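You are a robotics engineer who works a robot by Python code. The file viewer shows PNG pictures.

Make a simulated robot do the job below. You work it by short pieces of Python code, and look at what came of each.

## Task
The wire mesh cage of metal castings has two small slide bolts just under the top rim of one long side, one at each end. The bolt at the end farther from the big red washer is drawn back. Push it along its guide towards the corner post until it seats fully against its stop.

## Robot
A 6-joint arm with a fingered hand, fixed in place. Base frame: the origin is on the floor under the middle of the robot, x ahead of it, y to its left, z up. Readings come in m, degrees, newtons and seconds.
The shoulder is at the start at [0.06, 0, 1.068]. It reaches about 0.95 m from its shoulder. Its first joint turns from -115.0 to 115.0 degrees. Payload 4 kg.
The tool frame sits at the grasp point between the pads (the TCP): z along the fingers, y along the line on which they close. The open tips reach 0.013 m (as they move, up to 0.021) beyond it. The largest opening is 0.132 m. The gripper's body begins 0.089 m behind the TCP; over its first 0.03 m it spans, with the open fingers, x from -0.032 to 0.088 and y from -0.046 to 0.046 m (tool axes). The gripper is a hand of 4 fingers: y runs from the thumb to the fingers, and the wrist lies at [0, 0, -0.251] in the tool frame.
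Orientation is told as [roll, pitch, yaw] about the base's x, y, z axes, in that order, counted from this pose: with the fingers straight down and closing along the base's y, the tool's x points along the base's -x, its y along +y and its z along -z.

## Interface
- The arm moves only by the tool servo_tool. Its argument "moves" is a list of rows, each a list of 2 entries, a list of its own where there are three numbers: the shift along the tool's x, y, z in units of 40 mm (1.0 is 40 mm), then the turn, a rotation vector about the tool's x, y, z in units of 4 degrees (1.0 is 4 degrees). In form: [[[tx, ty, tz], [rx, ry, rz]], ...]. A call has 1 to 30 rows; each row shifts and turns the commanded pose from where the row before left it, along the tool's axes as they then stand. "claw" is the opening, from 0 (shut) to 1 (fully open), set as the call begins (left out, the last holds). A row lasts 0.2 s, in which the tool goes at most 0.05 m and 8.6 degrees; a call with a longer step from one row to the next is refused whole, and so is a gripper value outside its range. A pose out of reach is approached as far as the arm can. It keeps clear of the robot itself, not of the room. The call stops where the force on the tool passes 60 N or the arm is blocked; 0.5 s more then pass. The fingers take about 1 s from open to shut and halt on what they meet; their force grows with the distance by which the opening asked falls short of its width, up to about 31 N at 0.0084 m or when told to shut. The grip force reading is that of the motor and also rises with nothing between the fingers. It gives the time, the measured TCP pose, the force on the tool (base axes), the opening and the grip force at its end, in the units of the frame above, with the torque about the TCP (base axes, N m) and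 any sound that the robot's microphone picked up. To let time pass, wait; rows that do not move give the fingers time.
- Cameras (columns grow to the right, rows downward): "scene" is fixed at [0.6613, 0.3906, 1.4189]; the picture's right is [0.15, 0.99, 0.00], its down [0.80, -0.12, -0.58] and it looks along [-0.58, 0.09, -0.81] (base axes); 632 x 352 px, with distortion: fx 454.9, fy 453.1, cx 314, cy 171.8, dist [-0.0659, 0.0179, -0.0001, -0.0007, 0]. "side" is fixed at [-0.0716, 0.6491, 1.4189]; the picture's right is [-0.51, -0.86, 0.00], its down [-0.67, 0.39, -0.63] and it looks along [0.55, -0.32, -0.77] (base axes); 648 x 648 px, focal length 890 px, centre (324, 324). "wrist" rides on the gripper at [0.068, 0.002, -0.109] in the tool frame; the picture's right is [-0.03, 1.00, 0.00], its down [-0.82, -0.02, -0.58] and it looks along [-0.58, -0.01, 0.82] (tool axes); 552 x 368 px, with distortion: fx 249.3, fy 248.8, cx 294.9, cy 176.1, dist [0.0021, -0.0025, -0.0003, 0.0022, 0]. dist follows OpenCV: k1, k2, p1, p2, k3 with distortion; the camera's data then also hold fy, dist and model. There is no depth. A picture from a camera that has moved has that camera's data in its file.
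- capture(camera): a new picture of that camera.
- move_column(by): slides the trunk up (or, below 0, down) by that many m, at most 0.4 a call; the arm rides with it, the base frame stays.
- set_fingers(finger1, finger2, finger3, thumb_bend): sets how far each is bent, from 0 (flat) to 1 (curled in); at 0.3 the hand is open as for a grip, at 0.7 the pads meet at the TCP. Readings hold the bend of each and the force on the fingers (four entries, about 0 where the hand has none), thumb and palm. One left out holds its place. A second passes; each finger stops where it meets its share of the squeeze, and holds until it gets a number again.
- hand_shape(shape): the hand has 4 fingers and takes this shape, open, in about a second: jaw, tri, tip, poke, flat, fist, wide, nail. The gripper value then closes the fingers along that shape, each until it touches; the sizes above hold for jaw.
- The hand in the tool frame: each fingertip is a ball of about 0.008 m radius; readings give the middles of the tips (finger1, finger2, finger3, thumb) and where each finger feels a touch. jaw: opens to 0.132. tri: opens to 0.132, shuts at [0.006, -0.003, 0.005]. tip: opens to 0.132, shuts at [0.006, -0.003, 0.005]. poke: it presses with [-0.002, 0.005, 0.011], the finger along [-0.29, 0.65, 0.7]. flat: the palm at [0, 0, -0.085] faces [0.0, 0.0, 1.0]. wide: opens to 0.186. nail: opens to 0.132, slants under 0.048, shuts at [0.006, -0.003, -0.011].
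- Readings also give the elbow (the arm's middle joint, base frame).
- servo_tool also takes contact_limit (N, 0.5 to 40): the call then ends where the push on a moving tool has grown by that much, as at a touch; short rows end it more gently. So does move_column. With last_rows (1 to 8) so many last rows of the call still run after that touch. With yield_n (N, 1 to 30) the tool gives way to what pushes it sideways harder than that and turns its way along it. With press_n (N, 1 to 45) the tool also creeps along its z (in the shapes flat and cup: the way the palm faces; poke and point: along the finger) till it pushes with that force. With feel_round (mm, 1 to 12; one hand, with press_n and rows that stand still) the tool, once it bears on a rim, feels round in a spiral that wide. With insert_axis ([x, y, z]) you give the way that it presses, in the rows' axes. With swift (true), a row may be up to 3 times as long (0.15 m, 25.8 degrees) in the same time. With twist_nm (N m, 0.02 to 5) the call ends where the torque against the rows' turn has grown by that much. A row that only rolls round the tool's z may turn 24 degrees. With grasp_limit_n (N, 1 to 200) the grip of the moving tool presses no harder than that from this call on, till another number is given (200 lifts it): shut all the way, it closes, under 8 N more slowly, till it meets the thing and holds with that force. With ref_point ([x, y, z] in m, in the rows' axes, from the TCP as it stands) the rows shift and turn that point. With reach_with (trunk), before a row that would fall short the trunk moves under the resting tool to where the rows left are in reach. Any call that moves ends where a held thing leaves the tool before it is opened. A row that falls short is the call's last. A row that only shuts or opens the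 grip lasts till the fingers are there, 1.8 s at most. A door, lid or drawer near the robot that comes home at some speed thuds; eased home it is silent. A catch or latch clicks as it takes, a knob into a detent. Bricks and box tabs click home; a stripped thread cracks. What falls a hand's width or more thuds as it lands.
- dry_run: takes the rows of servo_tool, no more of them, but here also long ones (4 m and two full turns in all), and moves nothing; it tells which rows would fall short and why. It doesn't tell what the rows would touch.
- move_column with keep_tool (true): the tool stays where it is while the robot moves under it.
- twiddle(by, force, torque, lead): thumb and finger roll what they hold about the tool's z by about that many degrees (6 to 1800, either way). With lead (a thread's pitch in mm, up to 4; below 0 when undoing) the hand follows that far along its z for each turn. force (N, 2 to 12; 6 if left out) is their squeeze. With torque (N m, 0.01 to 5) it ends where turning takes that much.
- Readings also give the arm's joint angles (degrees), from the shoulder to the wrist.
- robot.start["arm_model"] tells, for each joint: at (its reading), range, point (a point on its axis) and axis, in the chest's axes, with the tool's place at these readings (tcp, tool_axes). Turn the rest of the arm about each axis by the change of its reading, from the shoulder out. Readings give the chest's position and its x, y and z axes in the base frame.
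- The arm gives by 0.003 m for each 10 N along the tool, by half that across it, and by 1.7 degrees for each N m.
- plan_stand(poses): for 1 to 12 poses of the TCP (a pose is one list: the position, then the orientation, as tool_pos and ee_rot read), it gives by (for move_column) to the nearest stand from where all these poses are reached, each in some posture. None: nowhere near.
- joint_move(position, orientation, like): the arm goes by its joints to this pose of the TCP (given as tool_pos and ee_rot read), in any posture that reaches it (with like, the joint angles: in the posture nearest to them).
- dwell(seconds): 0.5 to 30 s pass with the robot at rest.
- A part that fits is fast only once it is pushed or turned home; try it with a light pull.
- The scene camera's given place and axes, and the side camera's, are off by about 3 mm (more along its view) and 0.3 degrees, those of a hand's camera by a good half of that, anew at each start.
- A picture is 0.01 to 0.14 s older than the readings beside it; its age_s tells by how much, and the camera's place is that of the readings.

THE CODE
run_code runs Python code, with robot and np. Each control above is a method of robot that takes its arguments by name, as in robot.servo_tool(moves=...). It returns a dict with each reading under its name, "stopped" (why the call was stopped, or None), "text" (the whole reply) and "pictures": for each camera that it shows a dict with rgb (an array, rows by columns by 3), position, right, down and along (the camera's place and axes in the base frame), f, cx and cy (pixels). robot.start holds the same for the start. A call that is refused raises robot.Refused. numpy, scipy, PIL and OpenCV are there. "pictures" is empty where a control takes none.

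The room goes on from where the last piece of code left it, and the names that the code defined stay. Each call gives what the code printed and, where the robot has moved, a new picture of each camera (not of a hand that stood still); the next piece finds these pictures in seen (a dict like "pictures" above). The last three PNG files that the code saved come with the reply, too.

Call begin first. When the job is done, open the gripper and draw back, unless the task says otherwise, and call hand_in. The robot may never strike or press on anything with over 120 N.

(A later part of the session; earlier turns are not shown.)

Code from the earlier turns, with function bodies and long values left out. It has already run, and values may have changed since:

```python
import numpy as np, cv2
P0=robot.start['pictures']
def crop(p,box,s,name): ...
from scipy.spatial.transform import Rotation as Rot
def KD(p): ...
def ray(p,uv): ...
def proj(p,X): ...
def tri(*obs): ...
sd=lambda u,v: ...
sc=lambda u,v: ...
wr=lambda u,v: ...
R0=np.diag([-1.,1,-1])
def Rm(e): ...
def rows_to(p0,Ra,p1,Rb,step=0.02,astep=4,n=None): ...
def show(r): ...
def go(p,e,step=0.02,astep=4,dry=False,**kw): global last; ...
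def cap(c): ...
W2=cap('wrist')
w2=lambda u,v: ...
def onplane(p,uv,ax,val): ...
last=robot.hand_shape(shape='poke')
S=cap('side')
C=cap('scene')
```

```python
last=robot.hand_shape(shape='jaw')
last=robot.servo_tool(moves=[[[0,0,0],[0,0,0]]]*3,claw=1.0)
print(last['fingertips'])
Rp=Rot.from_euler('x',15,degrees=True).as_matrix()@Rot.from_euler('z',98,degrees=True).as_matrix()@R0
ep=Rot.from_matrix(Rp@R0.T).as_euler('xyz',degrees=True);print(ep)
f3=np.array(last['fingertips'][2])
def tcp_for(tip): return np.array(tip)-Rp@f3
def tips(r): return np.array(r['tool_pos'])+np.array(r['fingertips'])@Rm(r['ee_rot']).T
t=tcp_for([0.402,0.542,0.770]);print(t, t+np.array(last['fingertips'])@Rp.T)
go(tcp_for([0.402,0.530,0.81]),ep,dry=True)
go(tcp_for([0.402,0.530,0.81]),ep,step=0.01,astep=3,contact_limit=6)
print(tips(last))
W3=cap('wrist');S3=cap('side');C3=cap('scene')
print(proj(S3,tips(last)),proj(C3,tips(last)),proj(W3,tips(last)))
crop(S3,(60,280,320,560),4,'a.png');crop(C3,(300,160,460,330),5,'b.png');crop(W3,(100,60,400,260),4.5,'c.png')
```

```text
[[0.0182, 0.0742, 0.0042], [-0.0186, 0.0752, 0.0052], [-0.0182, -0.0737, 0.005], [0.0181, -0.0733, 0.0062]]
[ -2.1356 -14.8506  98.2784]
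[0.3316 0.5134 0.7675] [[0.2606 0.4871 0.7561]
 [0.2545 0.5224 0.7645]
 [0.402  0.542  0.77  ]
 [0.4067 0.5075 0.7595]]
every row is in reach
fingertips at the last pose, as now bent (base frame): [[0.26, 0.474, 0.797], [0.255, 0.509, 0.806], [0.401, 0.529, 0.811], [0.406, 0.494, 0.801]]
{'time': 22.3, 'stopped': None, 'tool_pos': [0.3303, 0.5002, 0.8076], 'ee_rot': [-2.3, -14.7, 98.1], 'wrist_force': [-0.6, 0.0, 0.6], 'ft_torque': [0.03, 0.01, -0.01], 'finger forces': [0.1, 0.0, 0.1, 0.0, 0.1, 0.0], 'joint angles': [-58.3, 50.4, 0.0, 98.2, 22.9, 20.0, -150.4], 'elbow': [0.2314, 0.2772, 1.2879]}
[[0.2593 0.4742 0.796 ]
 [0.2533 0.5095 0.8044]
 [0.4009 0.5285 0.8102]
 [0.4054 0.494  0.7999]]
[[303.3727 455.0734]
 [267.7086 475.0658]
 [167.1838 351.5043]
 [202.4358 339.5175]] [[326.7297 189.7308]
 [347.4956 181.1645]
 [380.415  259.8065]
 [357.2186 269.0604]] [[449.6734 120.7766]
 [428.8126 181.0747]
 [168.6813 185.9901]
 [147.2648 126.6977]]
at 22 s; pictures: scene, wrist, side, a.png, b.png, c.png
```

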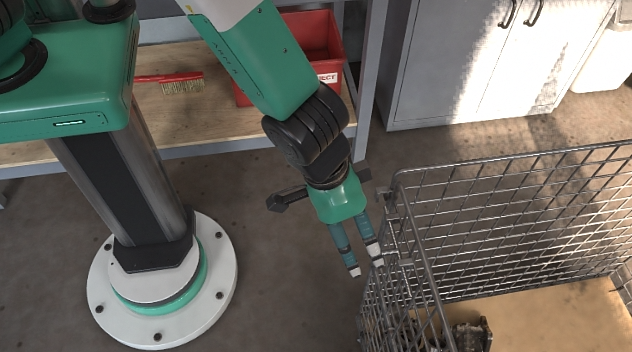

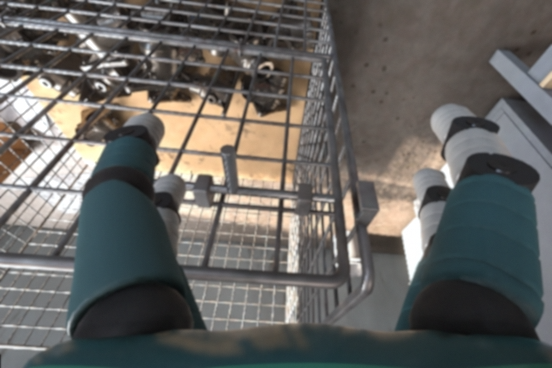

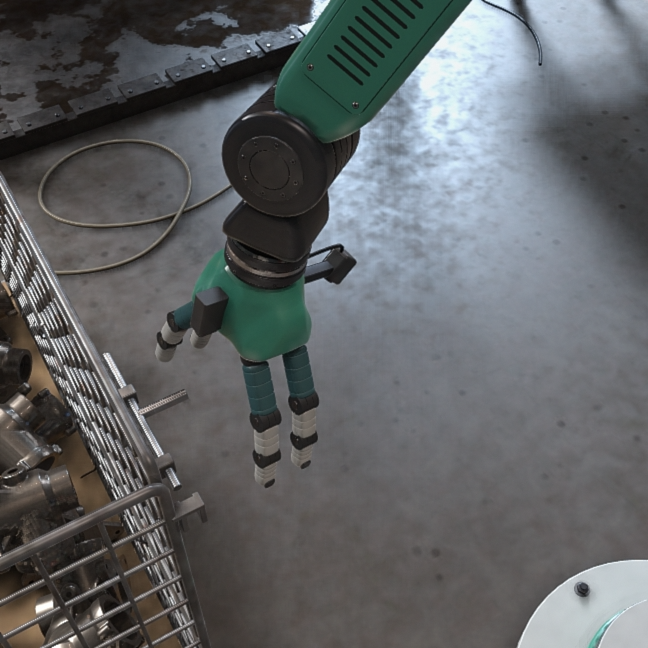

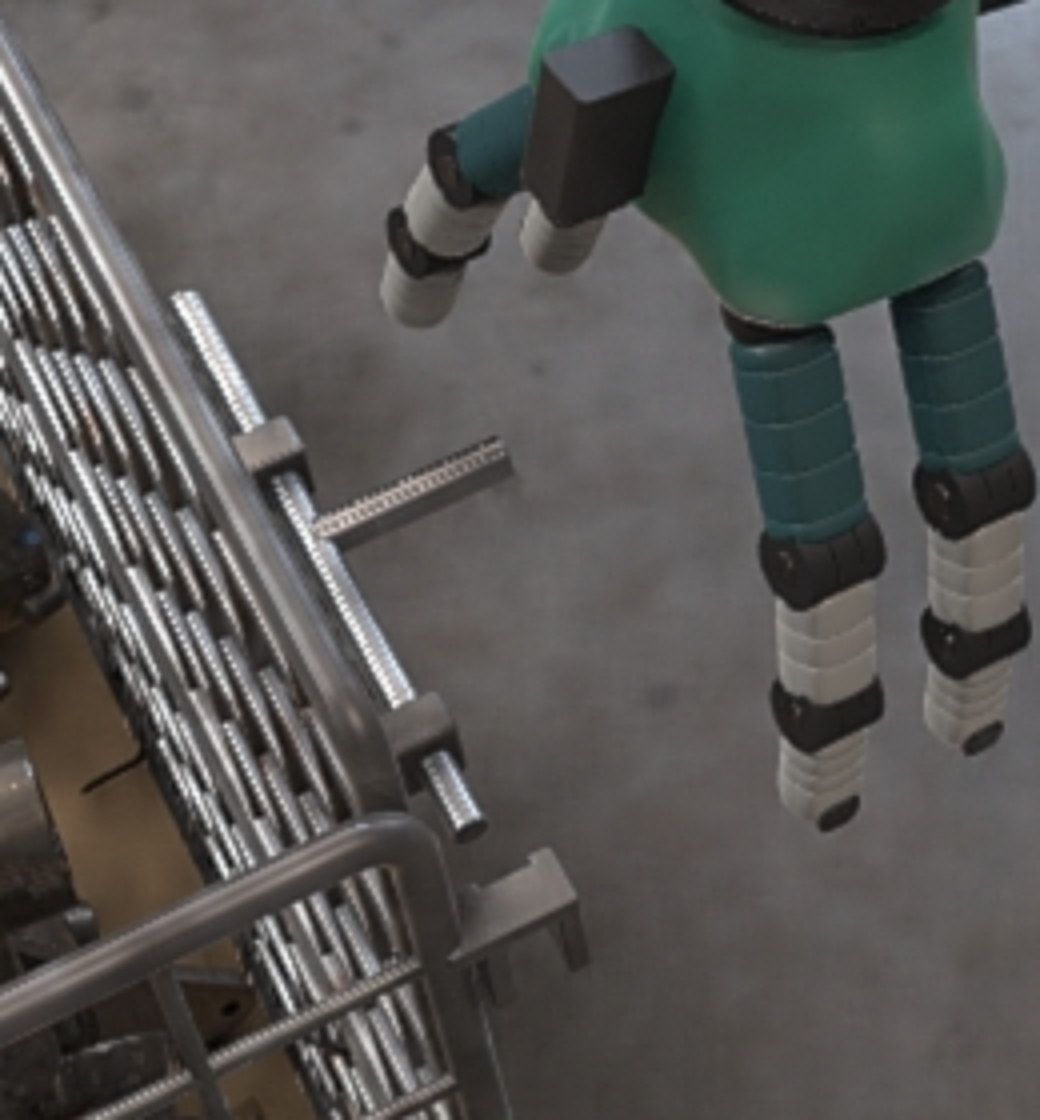

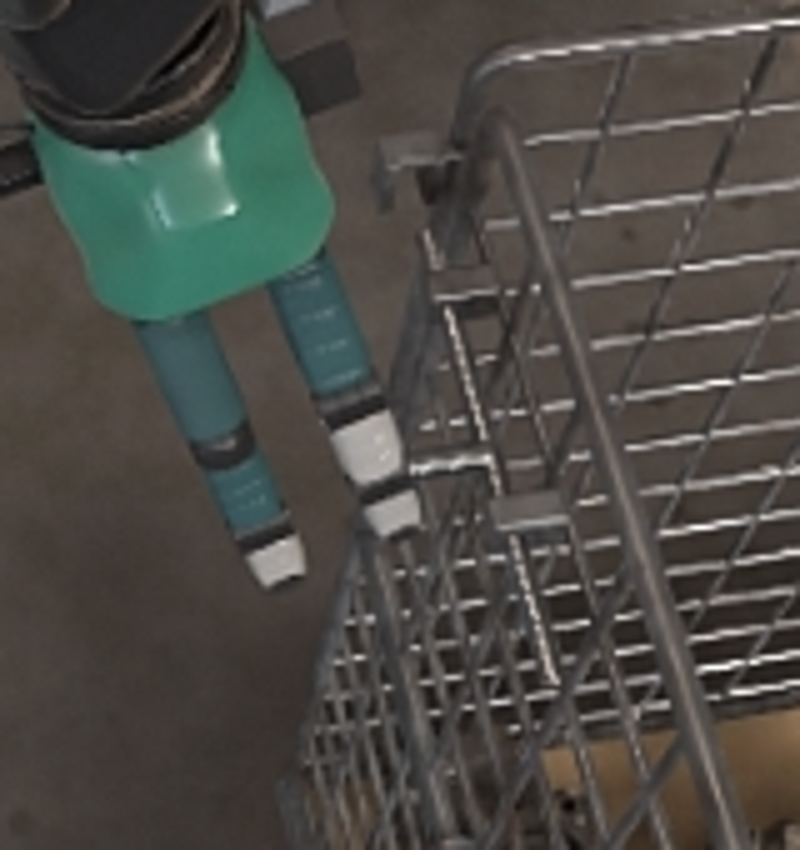

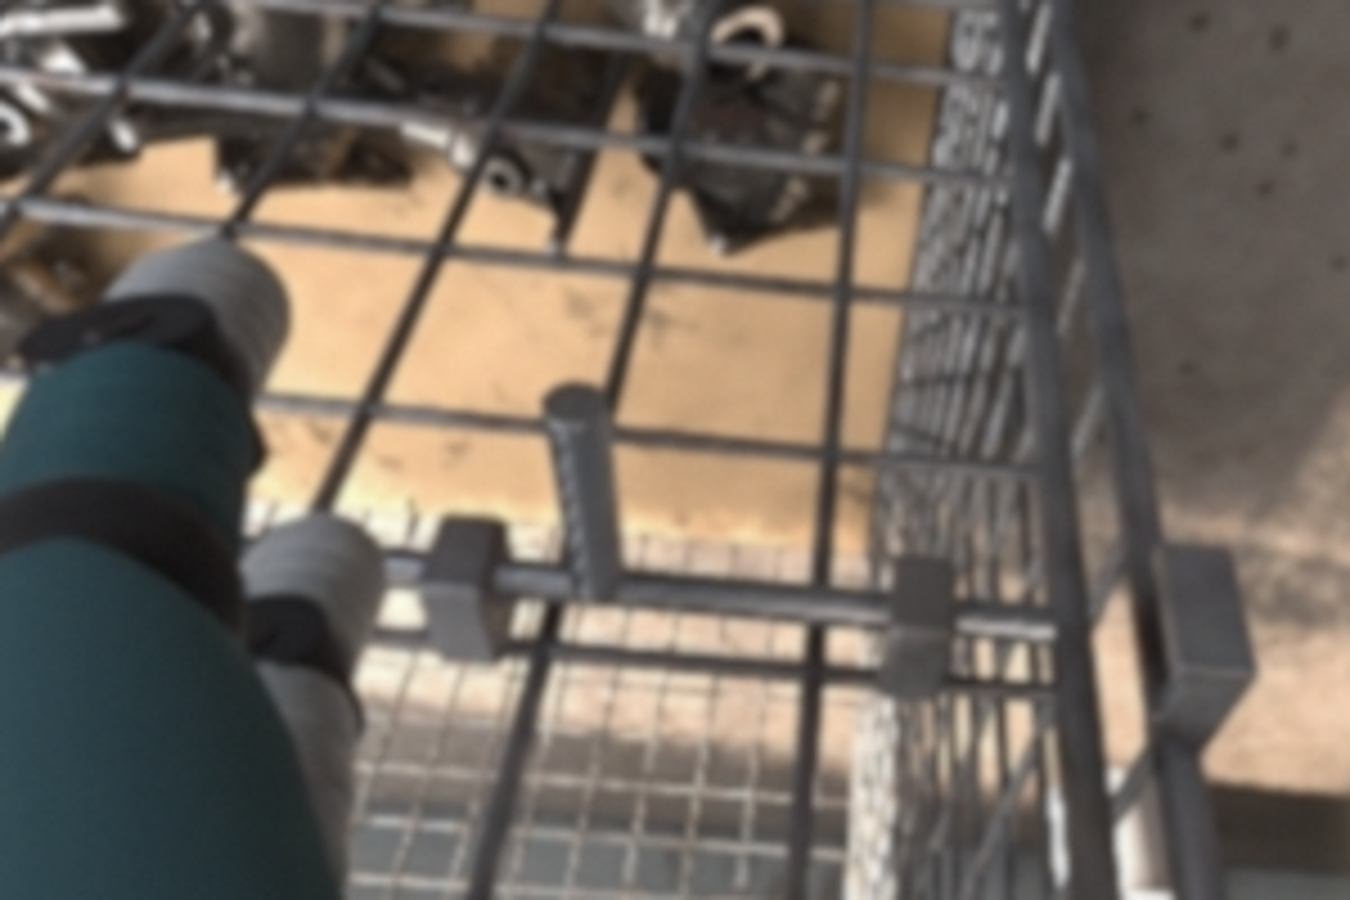

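```python
w3=lambda u,v:(W3,(100+u/4.5-.5,60+v/4.5-.5))
print('hend',tri(sd(632,372),w2(541,440),w3(577,402)))
print('hroot',tri(sd(395,470),w2(553,634),w3(595,585)))
print('tip',tri(sd(587,835),w2(972,630),w3(1058,630)))
go(tcp_for([0.402,0.542,0.771]),ep,step=0.005,contact_limit=4)
print(tips(last))
def look():
    global W,S,C
    W=cap('wrist');S=cap('side');C=cap('scene')
    crop(S,(60,310,300,560),4,'a.png');crop(C,(320,170,460,320),6,'b.png');crop(W,(100,60,400,260),4.5,'c.png')
look()
```

```text
hend (array([0.3734, 0.5267, 0.7778]), [1.4, 1.3, 0.3])
hroot (array([0.3745, 0.5708, 0.779 ]), [1.3, 1.0, 0.4])
tip (array([0.2919, 0.5711, 0.7803]), [2.1, 1.3, 1.0])
{'time': 24.5, 'stopped': None, 'tool_pos': [0.3324, 0.5145, 0.7693], 'ee_rot': [-1.7, -14.9, 98.6], 'wrist_force': [0.6, 0.1, 0.3], 'ft_torque': [0.0, 0.02, 0.0], 'finger forces': [0.0, 0.0, 0.1, 0.0, 0.0, 0.1], 'joint angles': [-58.6, 56.2, 0.0, 94.0, 25.8, 19.0, -153.4], 'elbow': [0.2384, 0.2945, 1.2533]}
[[0.2616 0.4877 0.7584]
 [0.2553 0.5229 0.7669]
 [0.4026 0.5436 0.7713]
 [0.4075 0.5092 0.7608]]
at 24 s; pictures: scene, wrist, side, a.png, b.png, c.png
```

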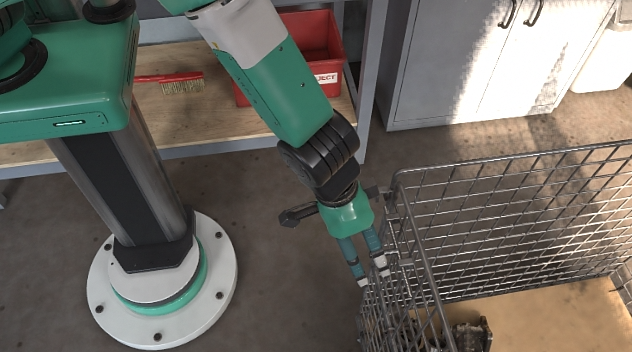

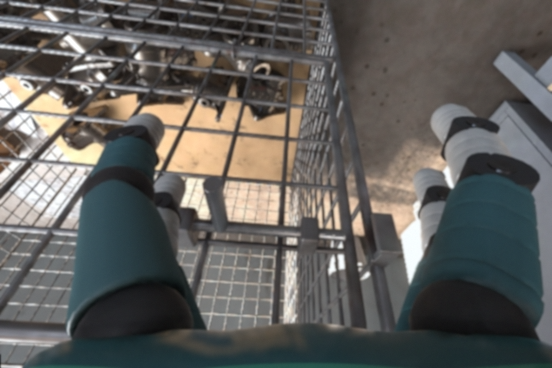

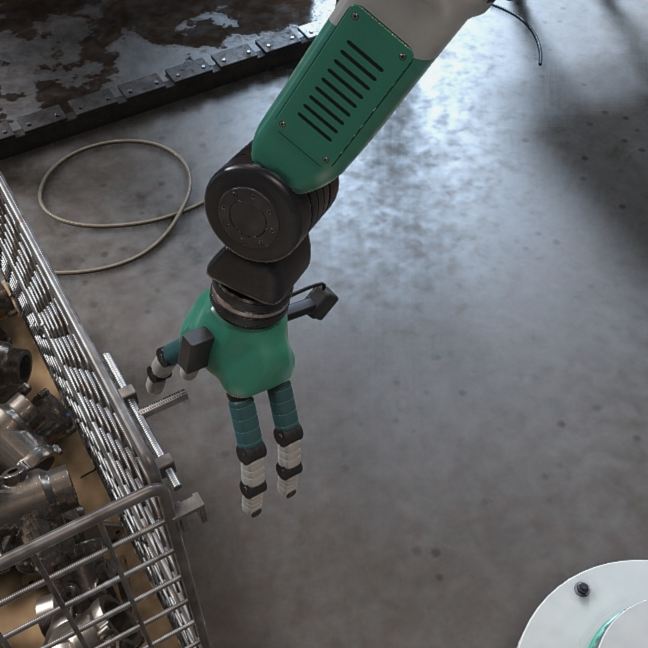

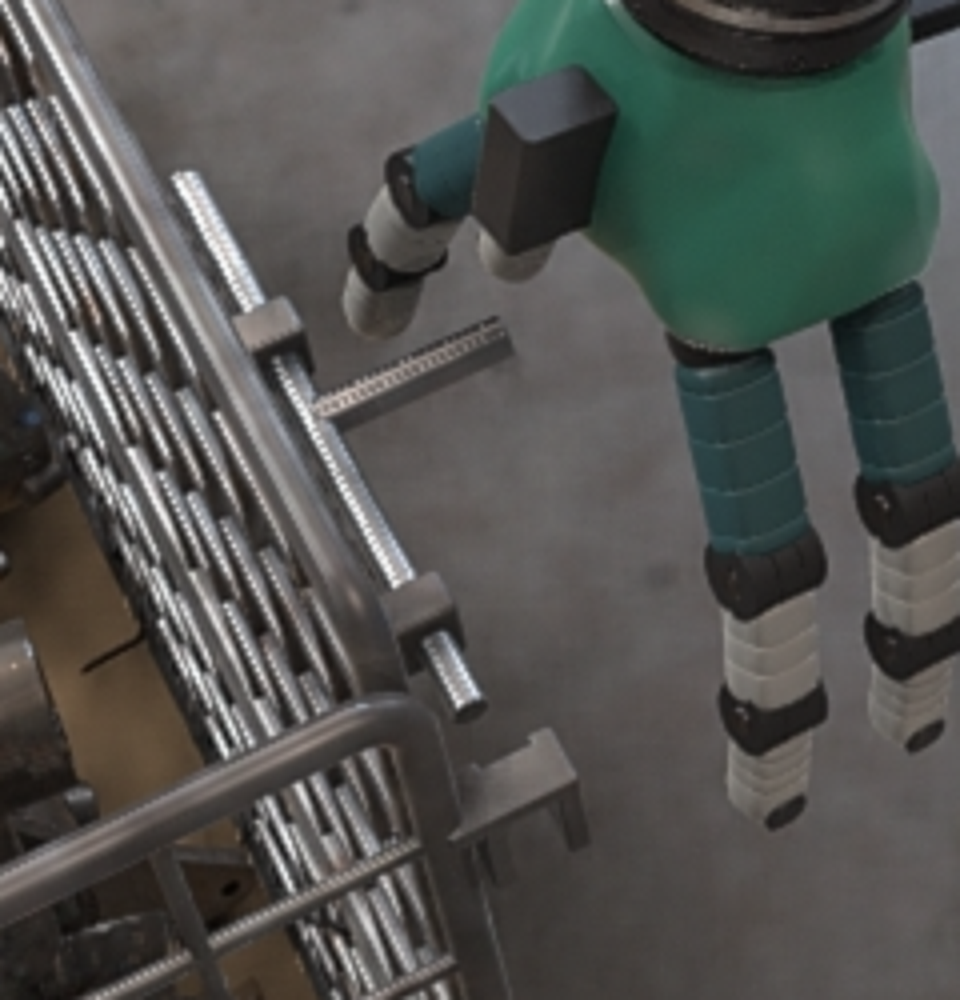

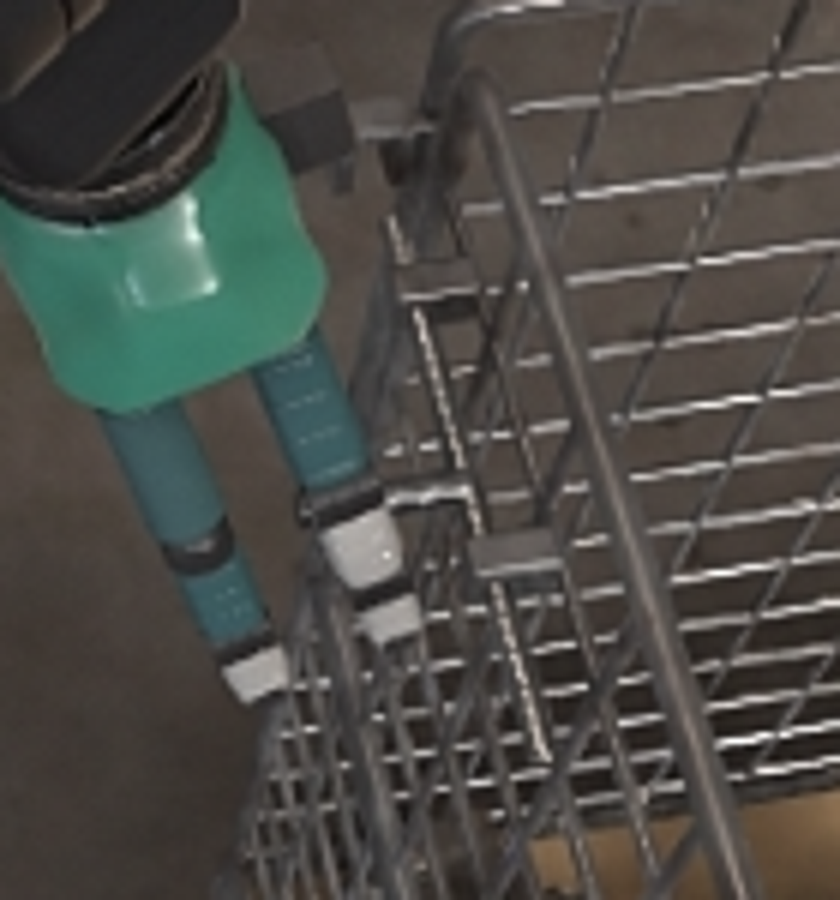

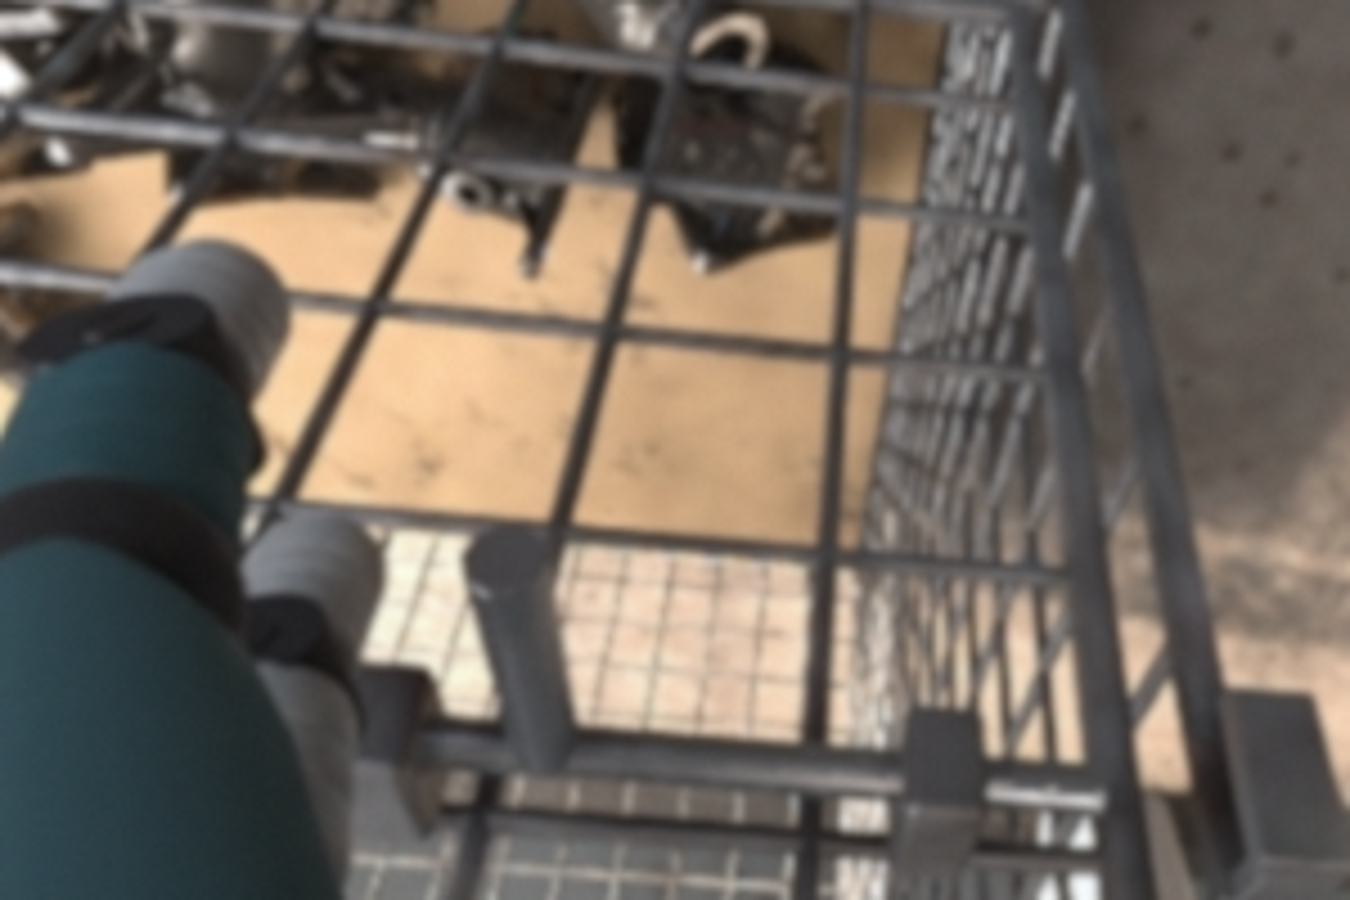

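```python
def push(dx,lim,step=0.002,dy=0,dz=0):
    global last
    n=int(np.ceil(np.linalg.norm([dx,dy,dz])/step))
    t=(Rm(last['ee_rot']).T@np.array([dx,dy,dz])/n/0.04).tolist()
    last=robot.servo_tool(moves=[[t,[0,0,0]]]*n,contact_limit=lim)
    print(last['text']);print('tip3',tips(last)[2])
push(-0.028,8)
look()
```

```text
time: 27.8
tool_pos: [0.3034, 0.5144, 0.7706]
ee_rot: [-1.9, -15.0, 98.2]
wrist_force: [3.3, 0.0, 0.9]
ft_torque: [0.08, -0.06, -0.09]
width: 0.1319
gripper_force: 0.0
shape: jaw
bend: [0.3, 0.3, 0.3, 0.3]
finger forces: [0.1, 0.0, 2.8, 0.0, 0.0, 0.0]
fingertips: [[0.0182, 0.0742, 0.0042], [-0.0186, 0.0752, 0.0052], [-0.018, -0.0726, 0.0059], [0.0181, -0.0733, 0.0062]]
touch: [-, -, [-0.0193, -0.0657, -0.0035], -]
joint angles: [-61.4, 54.7, 0.0, 97.9, 28.2, 15.8, -152.9]
elbow: [0.2248, 0.2956, 1.2653]
joints allow a turn about the tool's z of: [320.0, -20.0]
trunk travel left (down, up): [-0.775, 0.215]
chest position: [0.0004, 0.0001, 1.068]
chest axes: [[1.0, 0.0, -0.0001], [0.0, 1.0, 0.0001], [0.0001, -0.0001, 1.0]]
tip3 [0.3728 0.5429 0.7719]
at 28 s; pictures: scene, wrist, side, a.png, b.png, c.png
```

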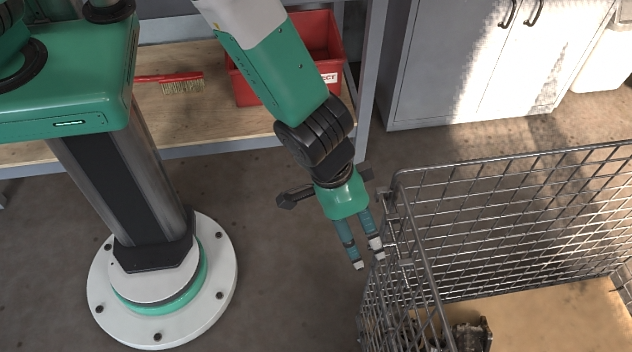

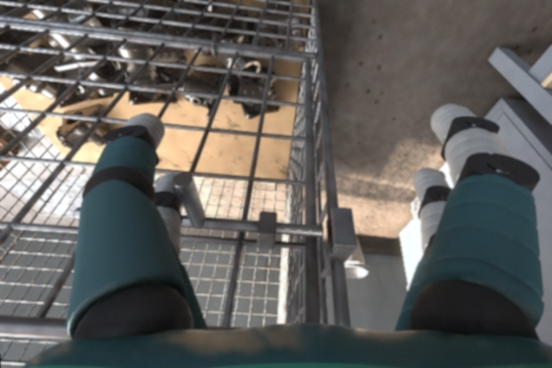

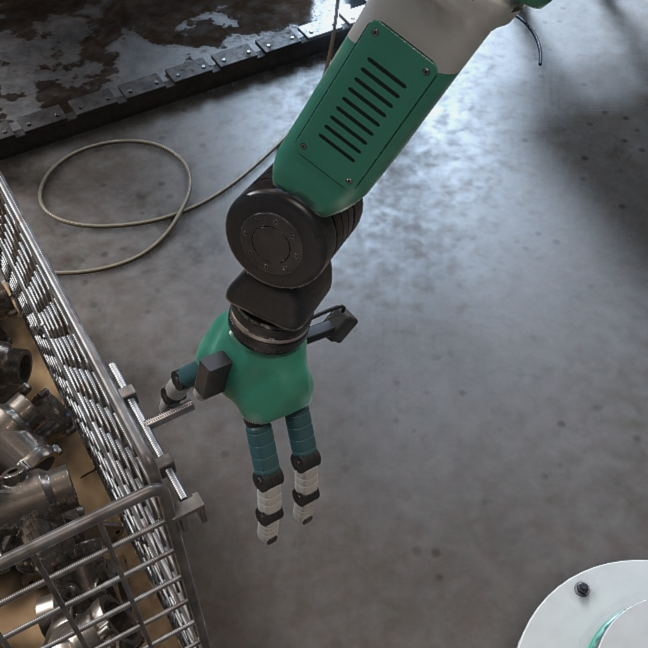

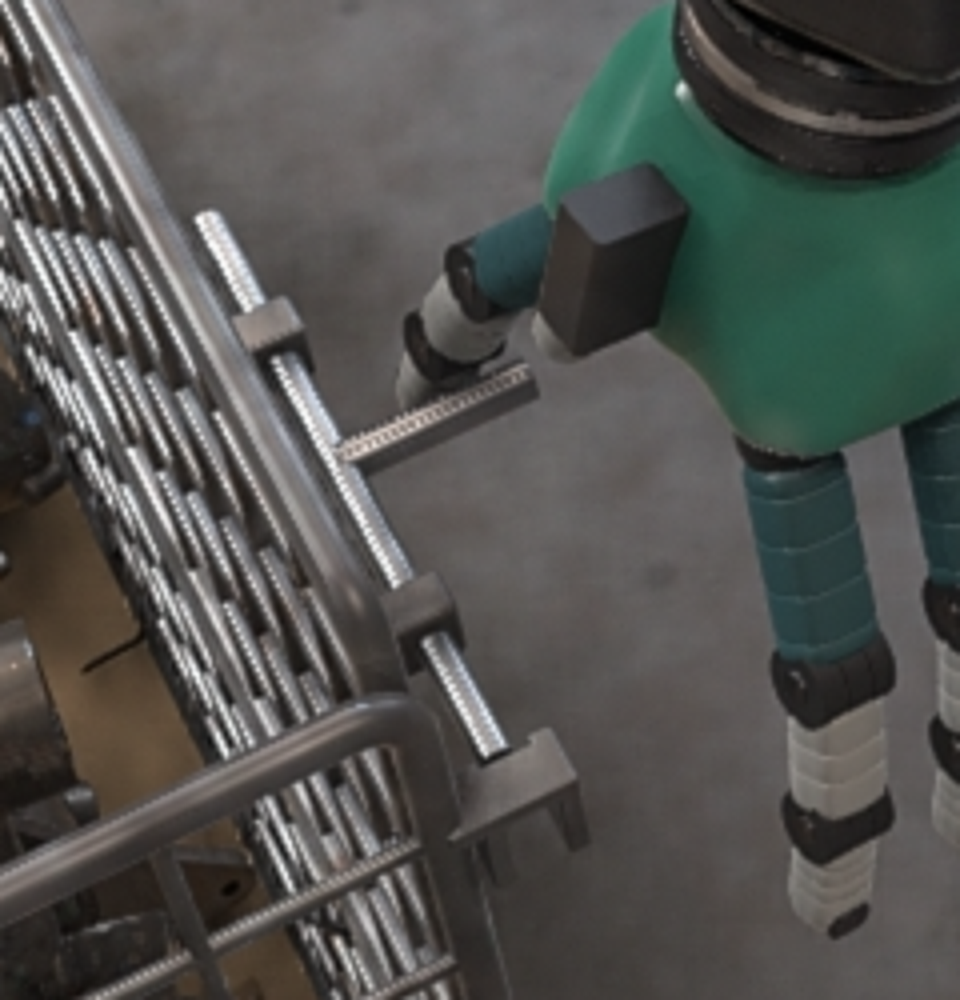

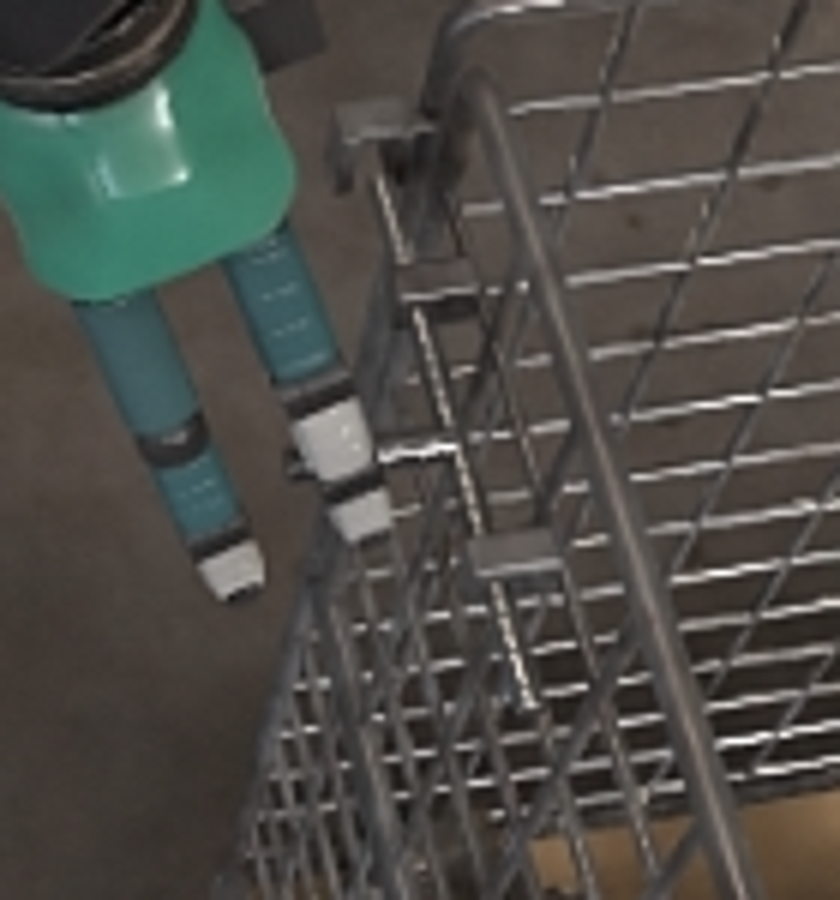

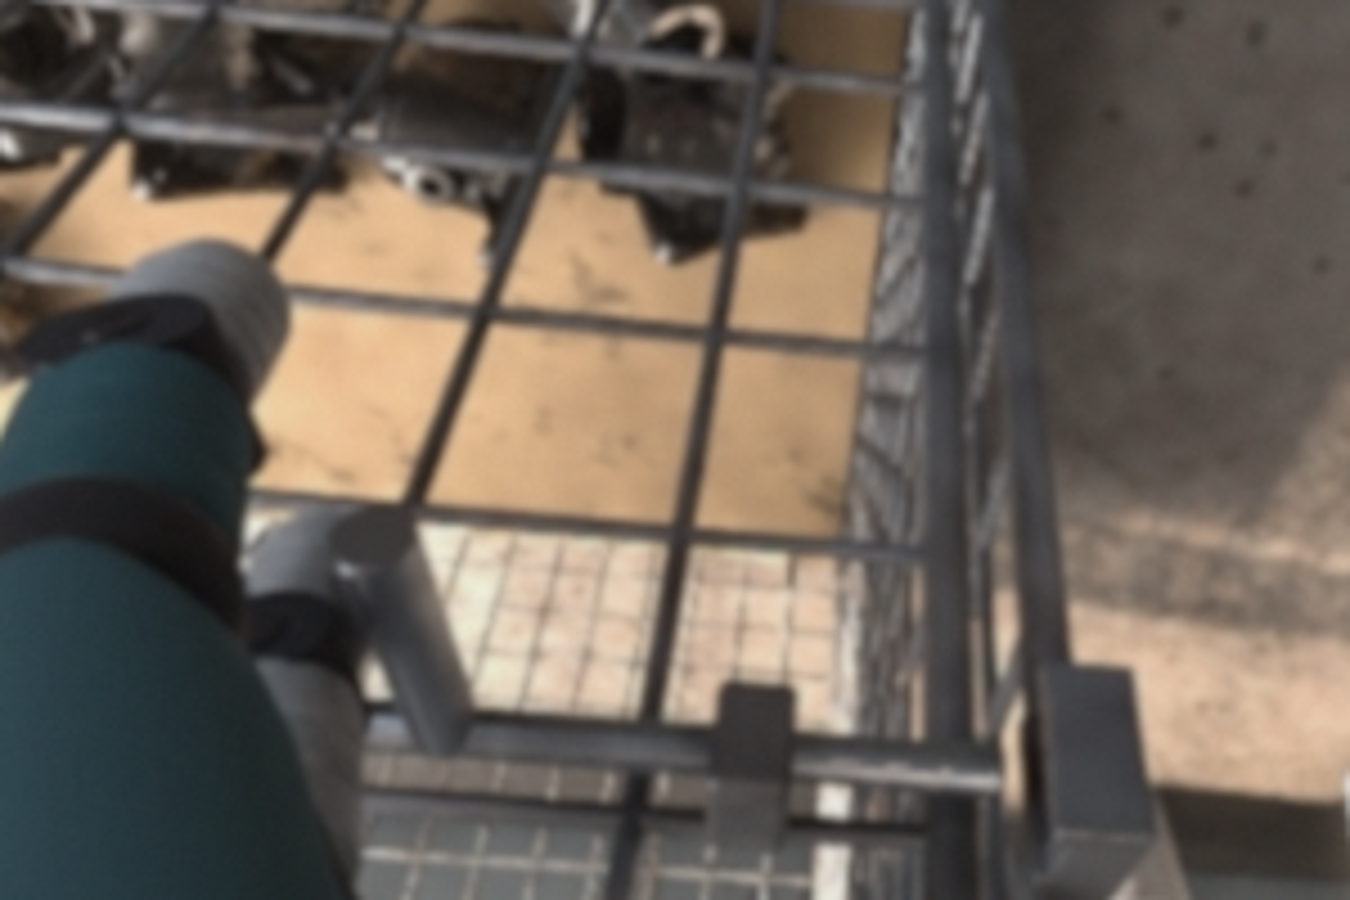

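```python
push(-0.022,8)
look()
```

```text
time: 30.5
tool_pos: [0.2815, 0.5139, 0.7708]
ee_rot: [-1.8, -15.0, 98.2]
wrist_force: [3.0, 0.3, 1.1]
ft_torque: [0.05, -0.02, -0.09]
width: 0.1319
gripper_force: 0.0
shape: jaw
bend: [0.3, 0.3, 0.28, 0.3]
finger forces: [0.0, 0.0, 3.7, 0.1, 0.0, 0.0]
fingertips: [[0.0182, 0.0742, 0.0042], [-0.0186, 0.0752, 0.0052], [-0.0187, -0.0761, 0.0049], [0.0181, -0.0733, 0.0062]]
touch: [-, -, [-0.0192, -0.0686, -0.0028], -]
joint angles: [-63.5, 53.9, 0.0, 100.3, 29.8, 14.1, -152.6]
elbow: [0.2097, 0.3014, 1.2667]
joints allow a turn about the tool's z of: [320.0, -20.0]
trunk travel left (down, up): [-0.775, 0.215]
chest position: [0.0005, 0.0001, 1.068]
chest axes: [[1.0, 0.0, -0.0002], [0.0, 1.0, 0.0001], [0.0002, -0.0001, 1.0]]
tip3 [0.3543 0.5433 0.7732]
at 30 s; pictures: scene, wrist, side, a.png, b.png, c.png
```

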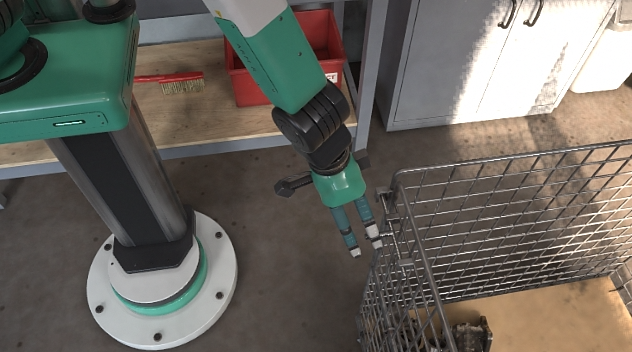

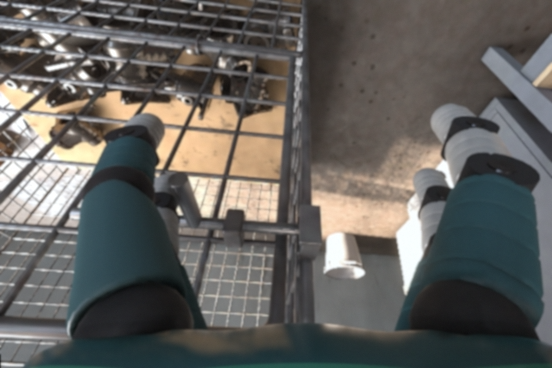

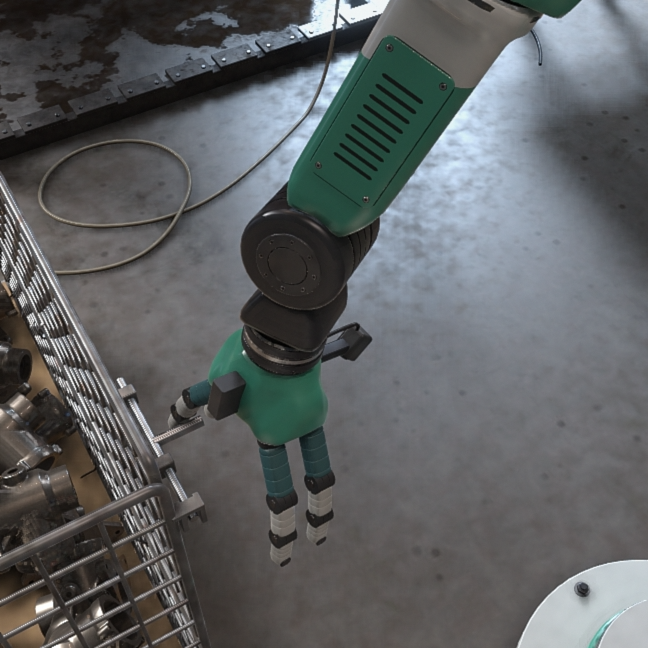

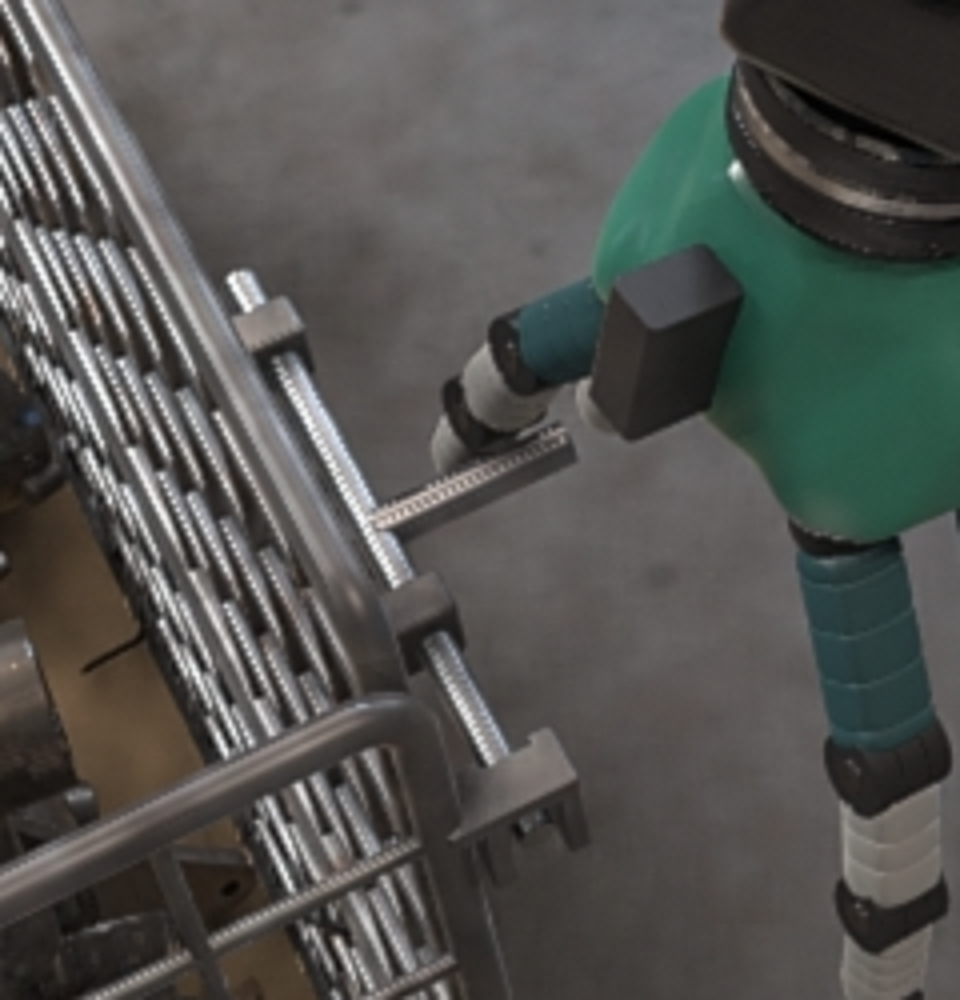

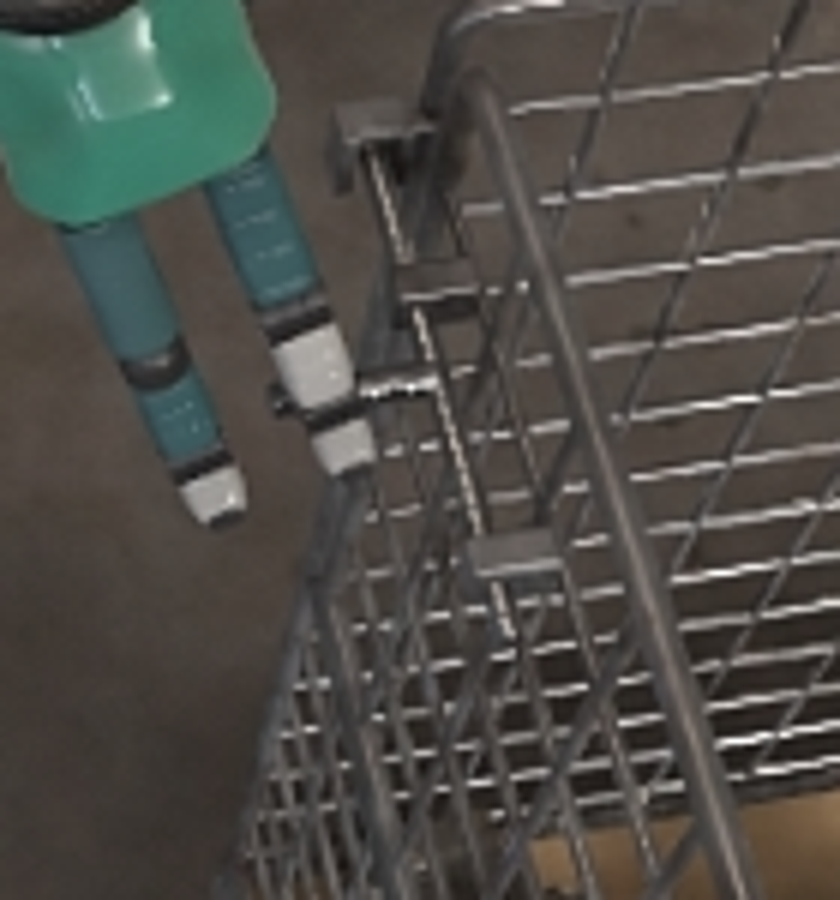

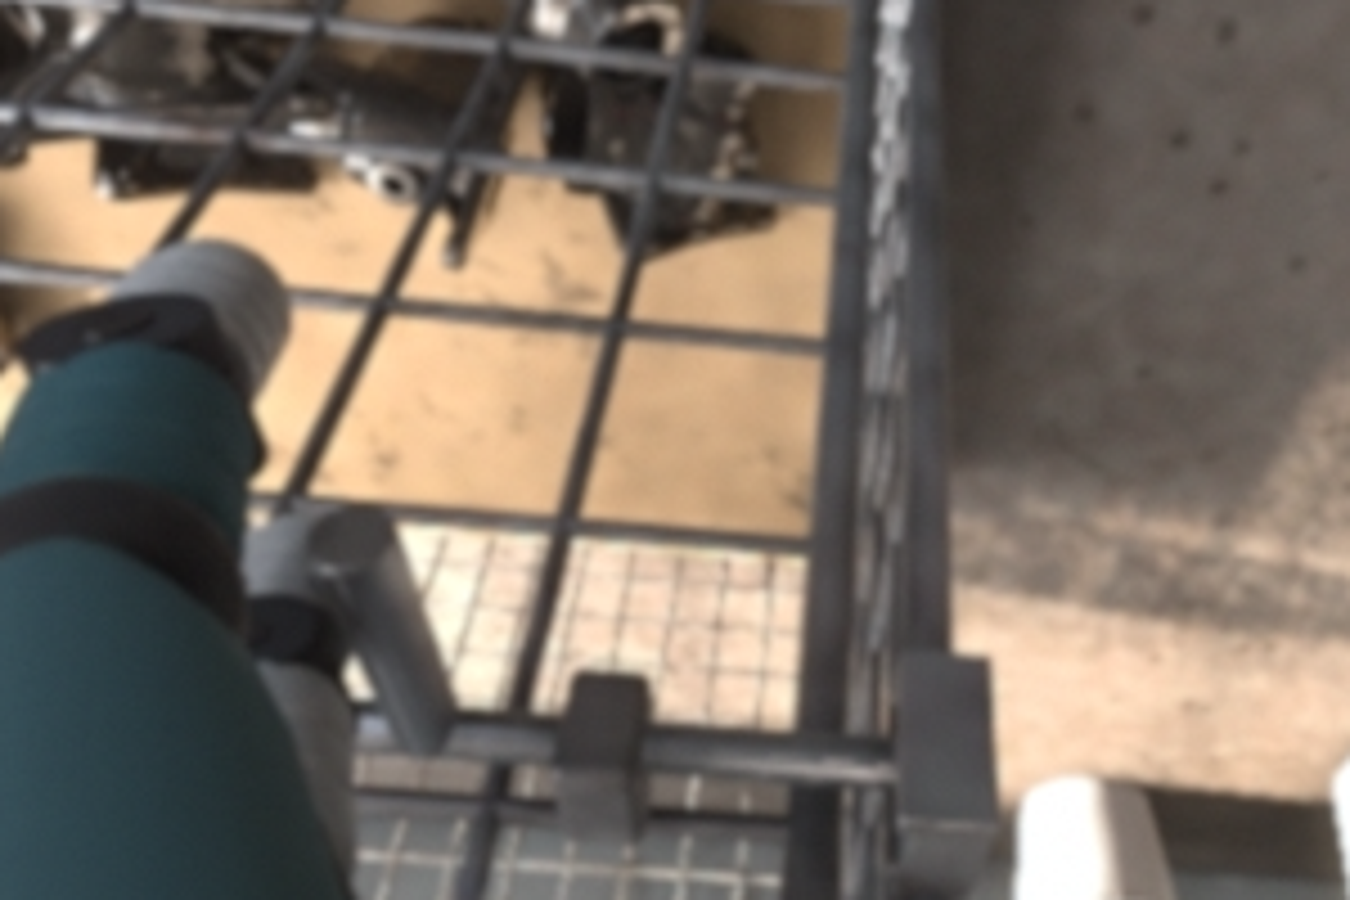

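```python
push(-0.020,8)
look()
```

```text
time: 32.4
tool_pos: [0.2802, 0.5146, 0.7696]
ee_rot: [-2.0, -14.9, 97.5]
wrist_force: [11.2, 0.6, 0.6]
ft_torque: [-0.01, 0.13, -0.3]
width: 0.1319
gripper_force: 0.0
shape: jaw
bend: [0.3, 0.3, 0.28, 0.3]
finger forces: [0.1, 0.1, 10.7, 0.1, 0.0, 0.1]
fingertips: [[0.0182, 0.0742, 0.0042], [-0.0186, 0.0752, 0.0052], [-0.018, -0.0762, 0.0034], [0.0181, -0.0733, 0.0062]]
touch: [-, -, [-0.0194, -0.0696, -0.0031], -]
joint angles: [-63.9, 53.8, 0.0, 100.6, 29.7, 13.5, -151.5]
elbow: [0.2062, 0.3026, 1.2679]
joints allow a turn about the tool's z of: [320.0, -20.0]
trunk travel left (down, up): [-0.775, 0.215]
chest position: [0.0007, 0.0006, 1.0681]
chest axes: [[1.0, 0.0, -0.0008], [0.0, 1.0, 0.0], [0.0008, 0.0, 1.0]]
stopped in row 7: the force on the tool changed by as much as was asked; the commanded pose now lies on the row's line, as far along as the tool got
tip3 [0.3535 0.542  0.7735]
at 32 s; pictures: scene, wrist, side, a.png, b.png, c.png
```

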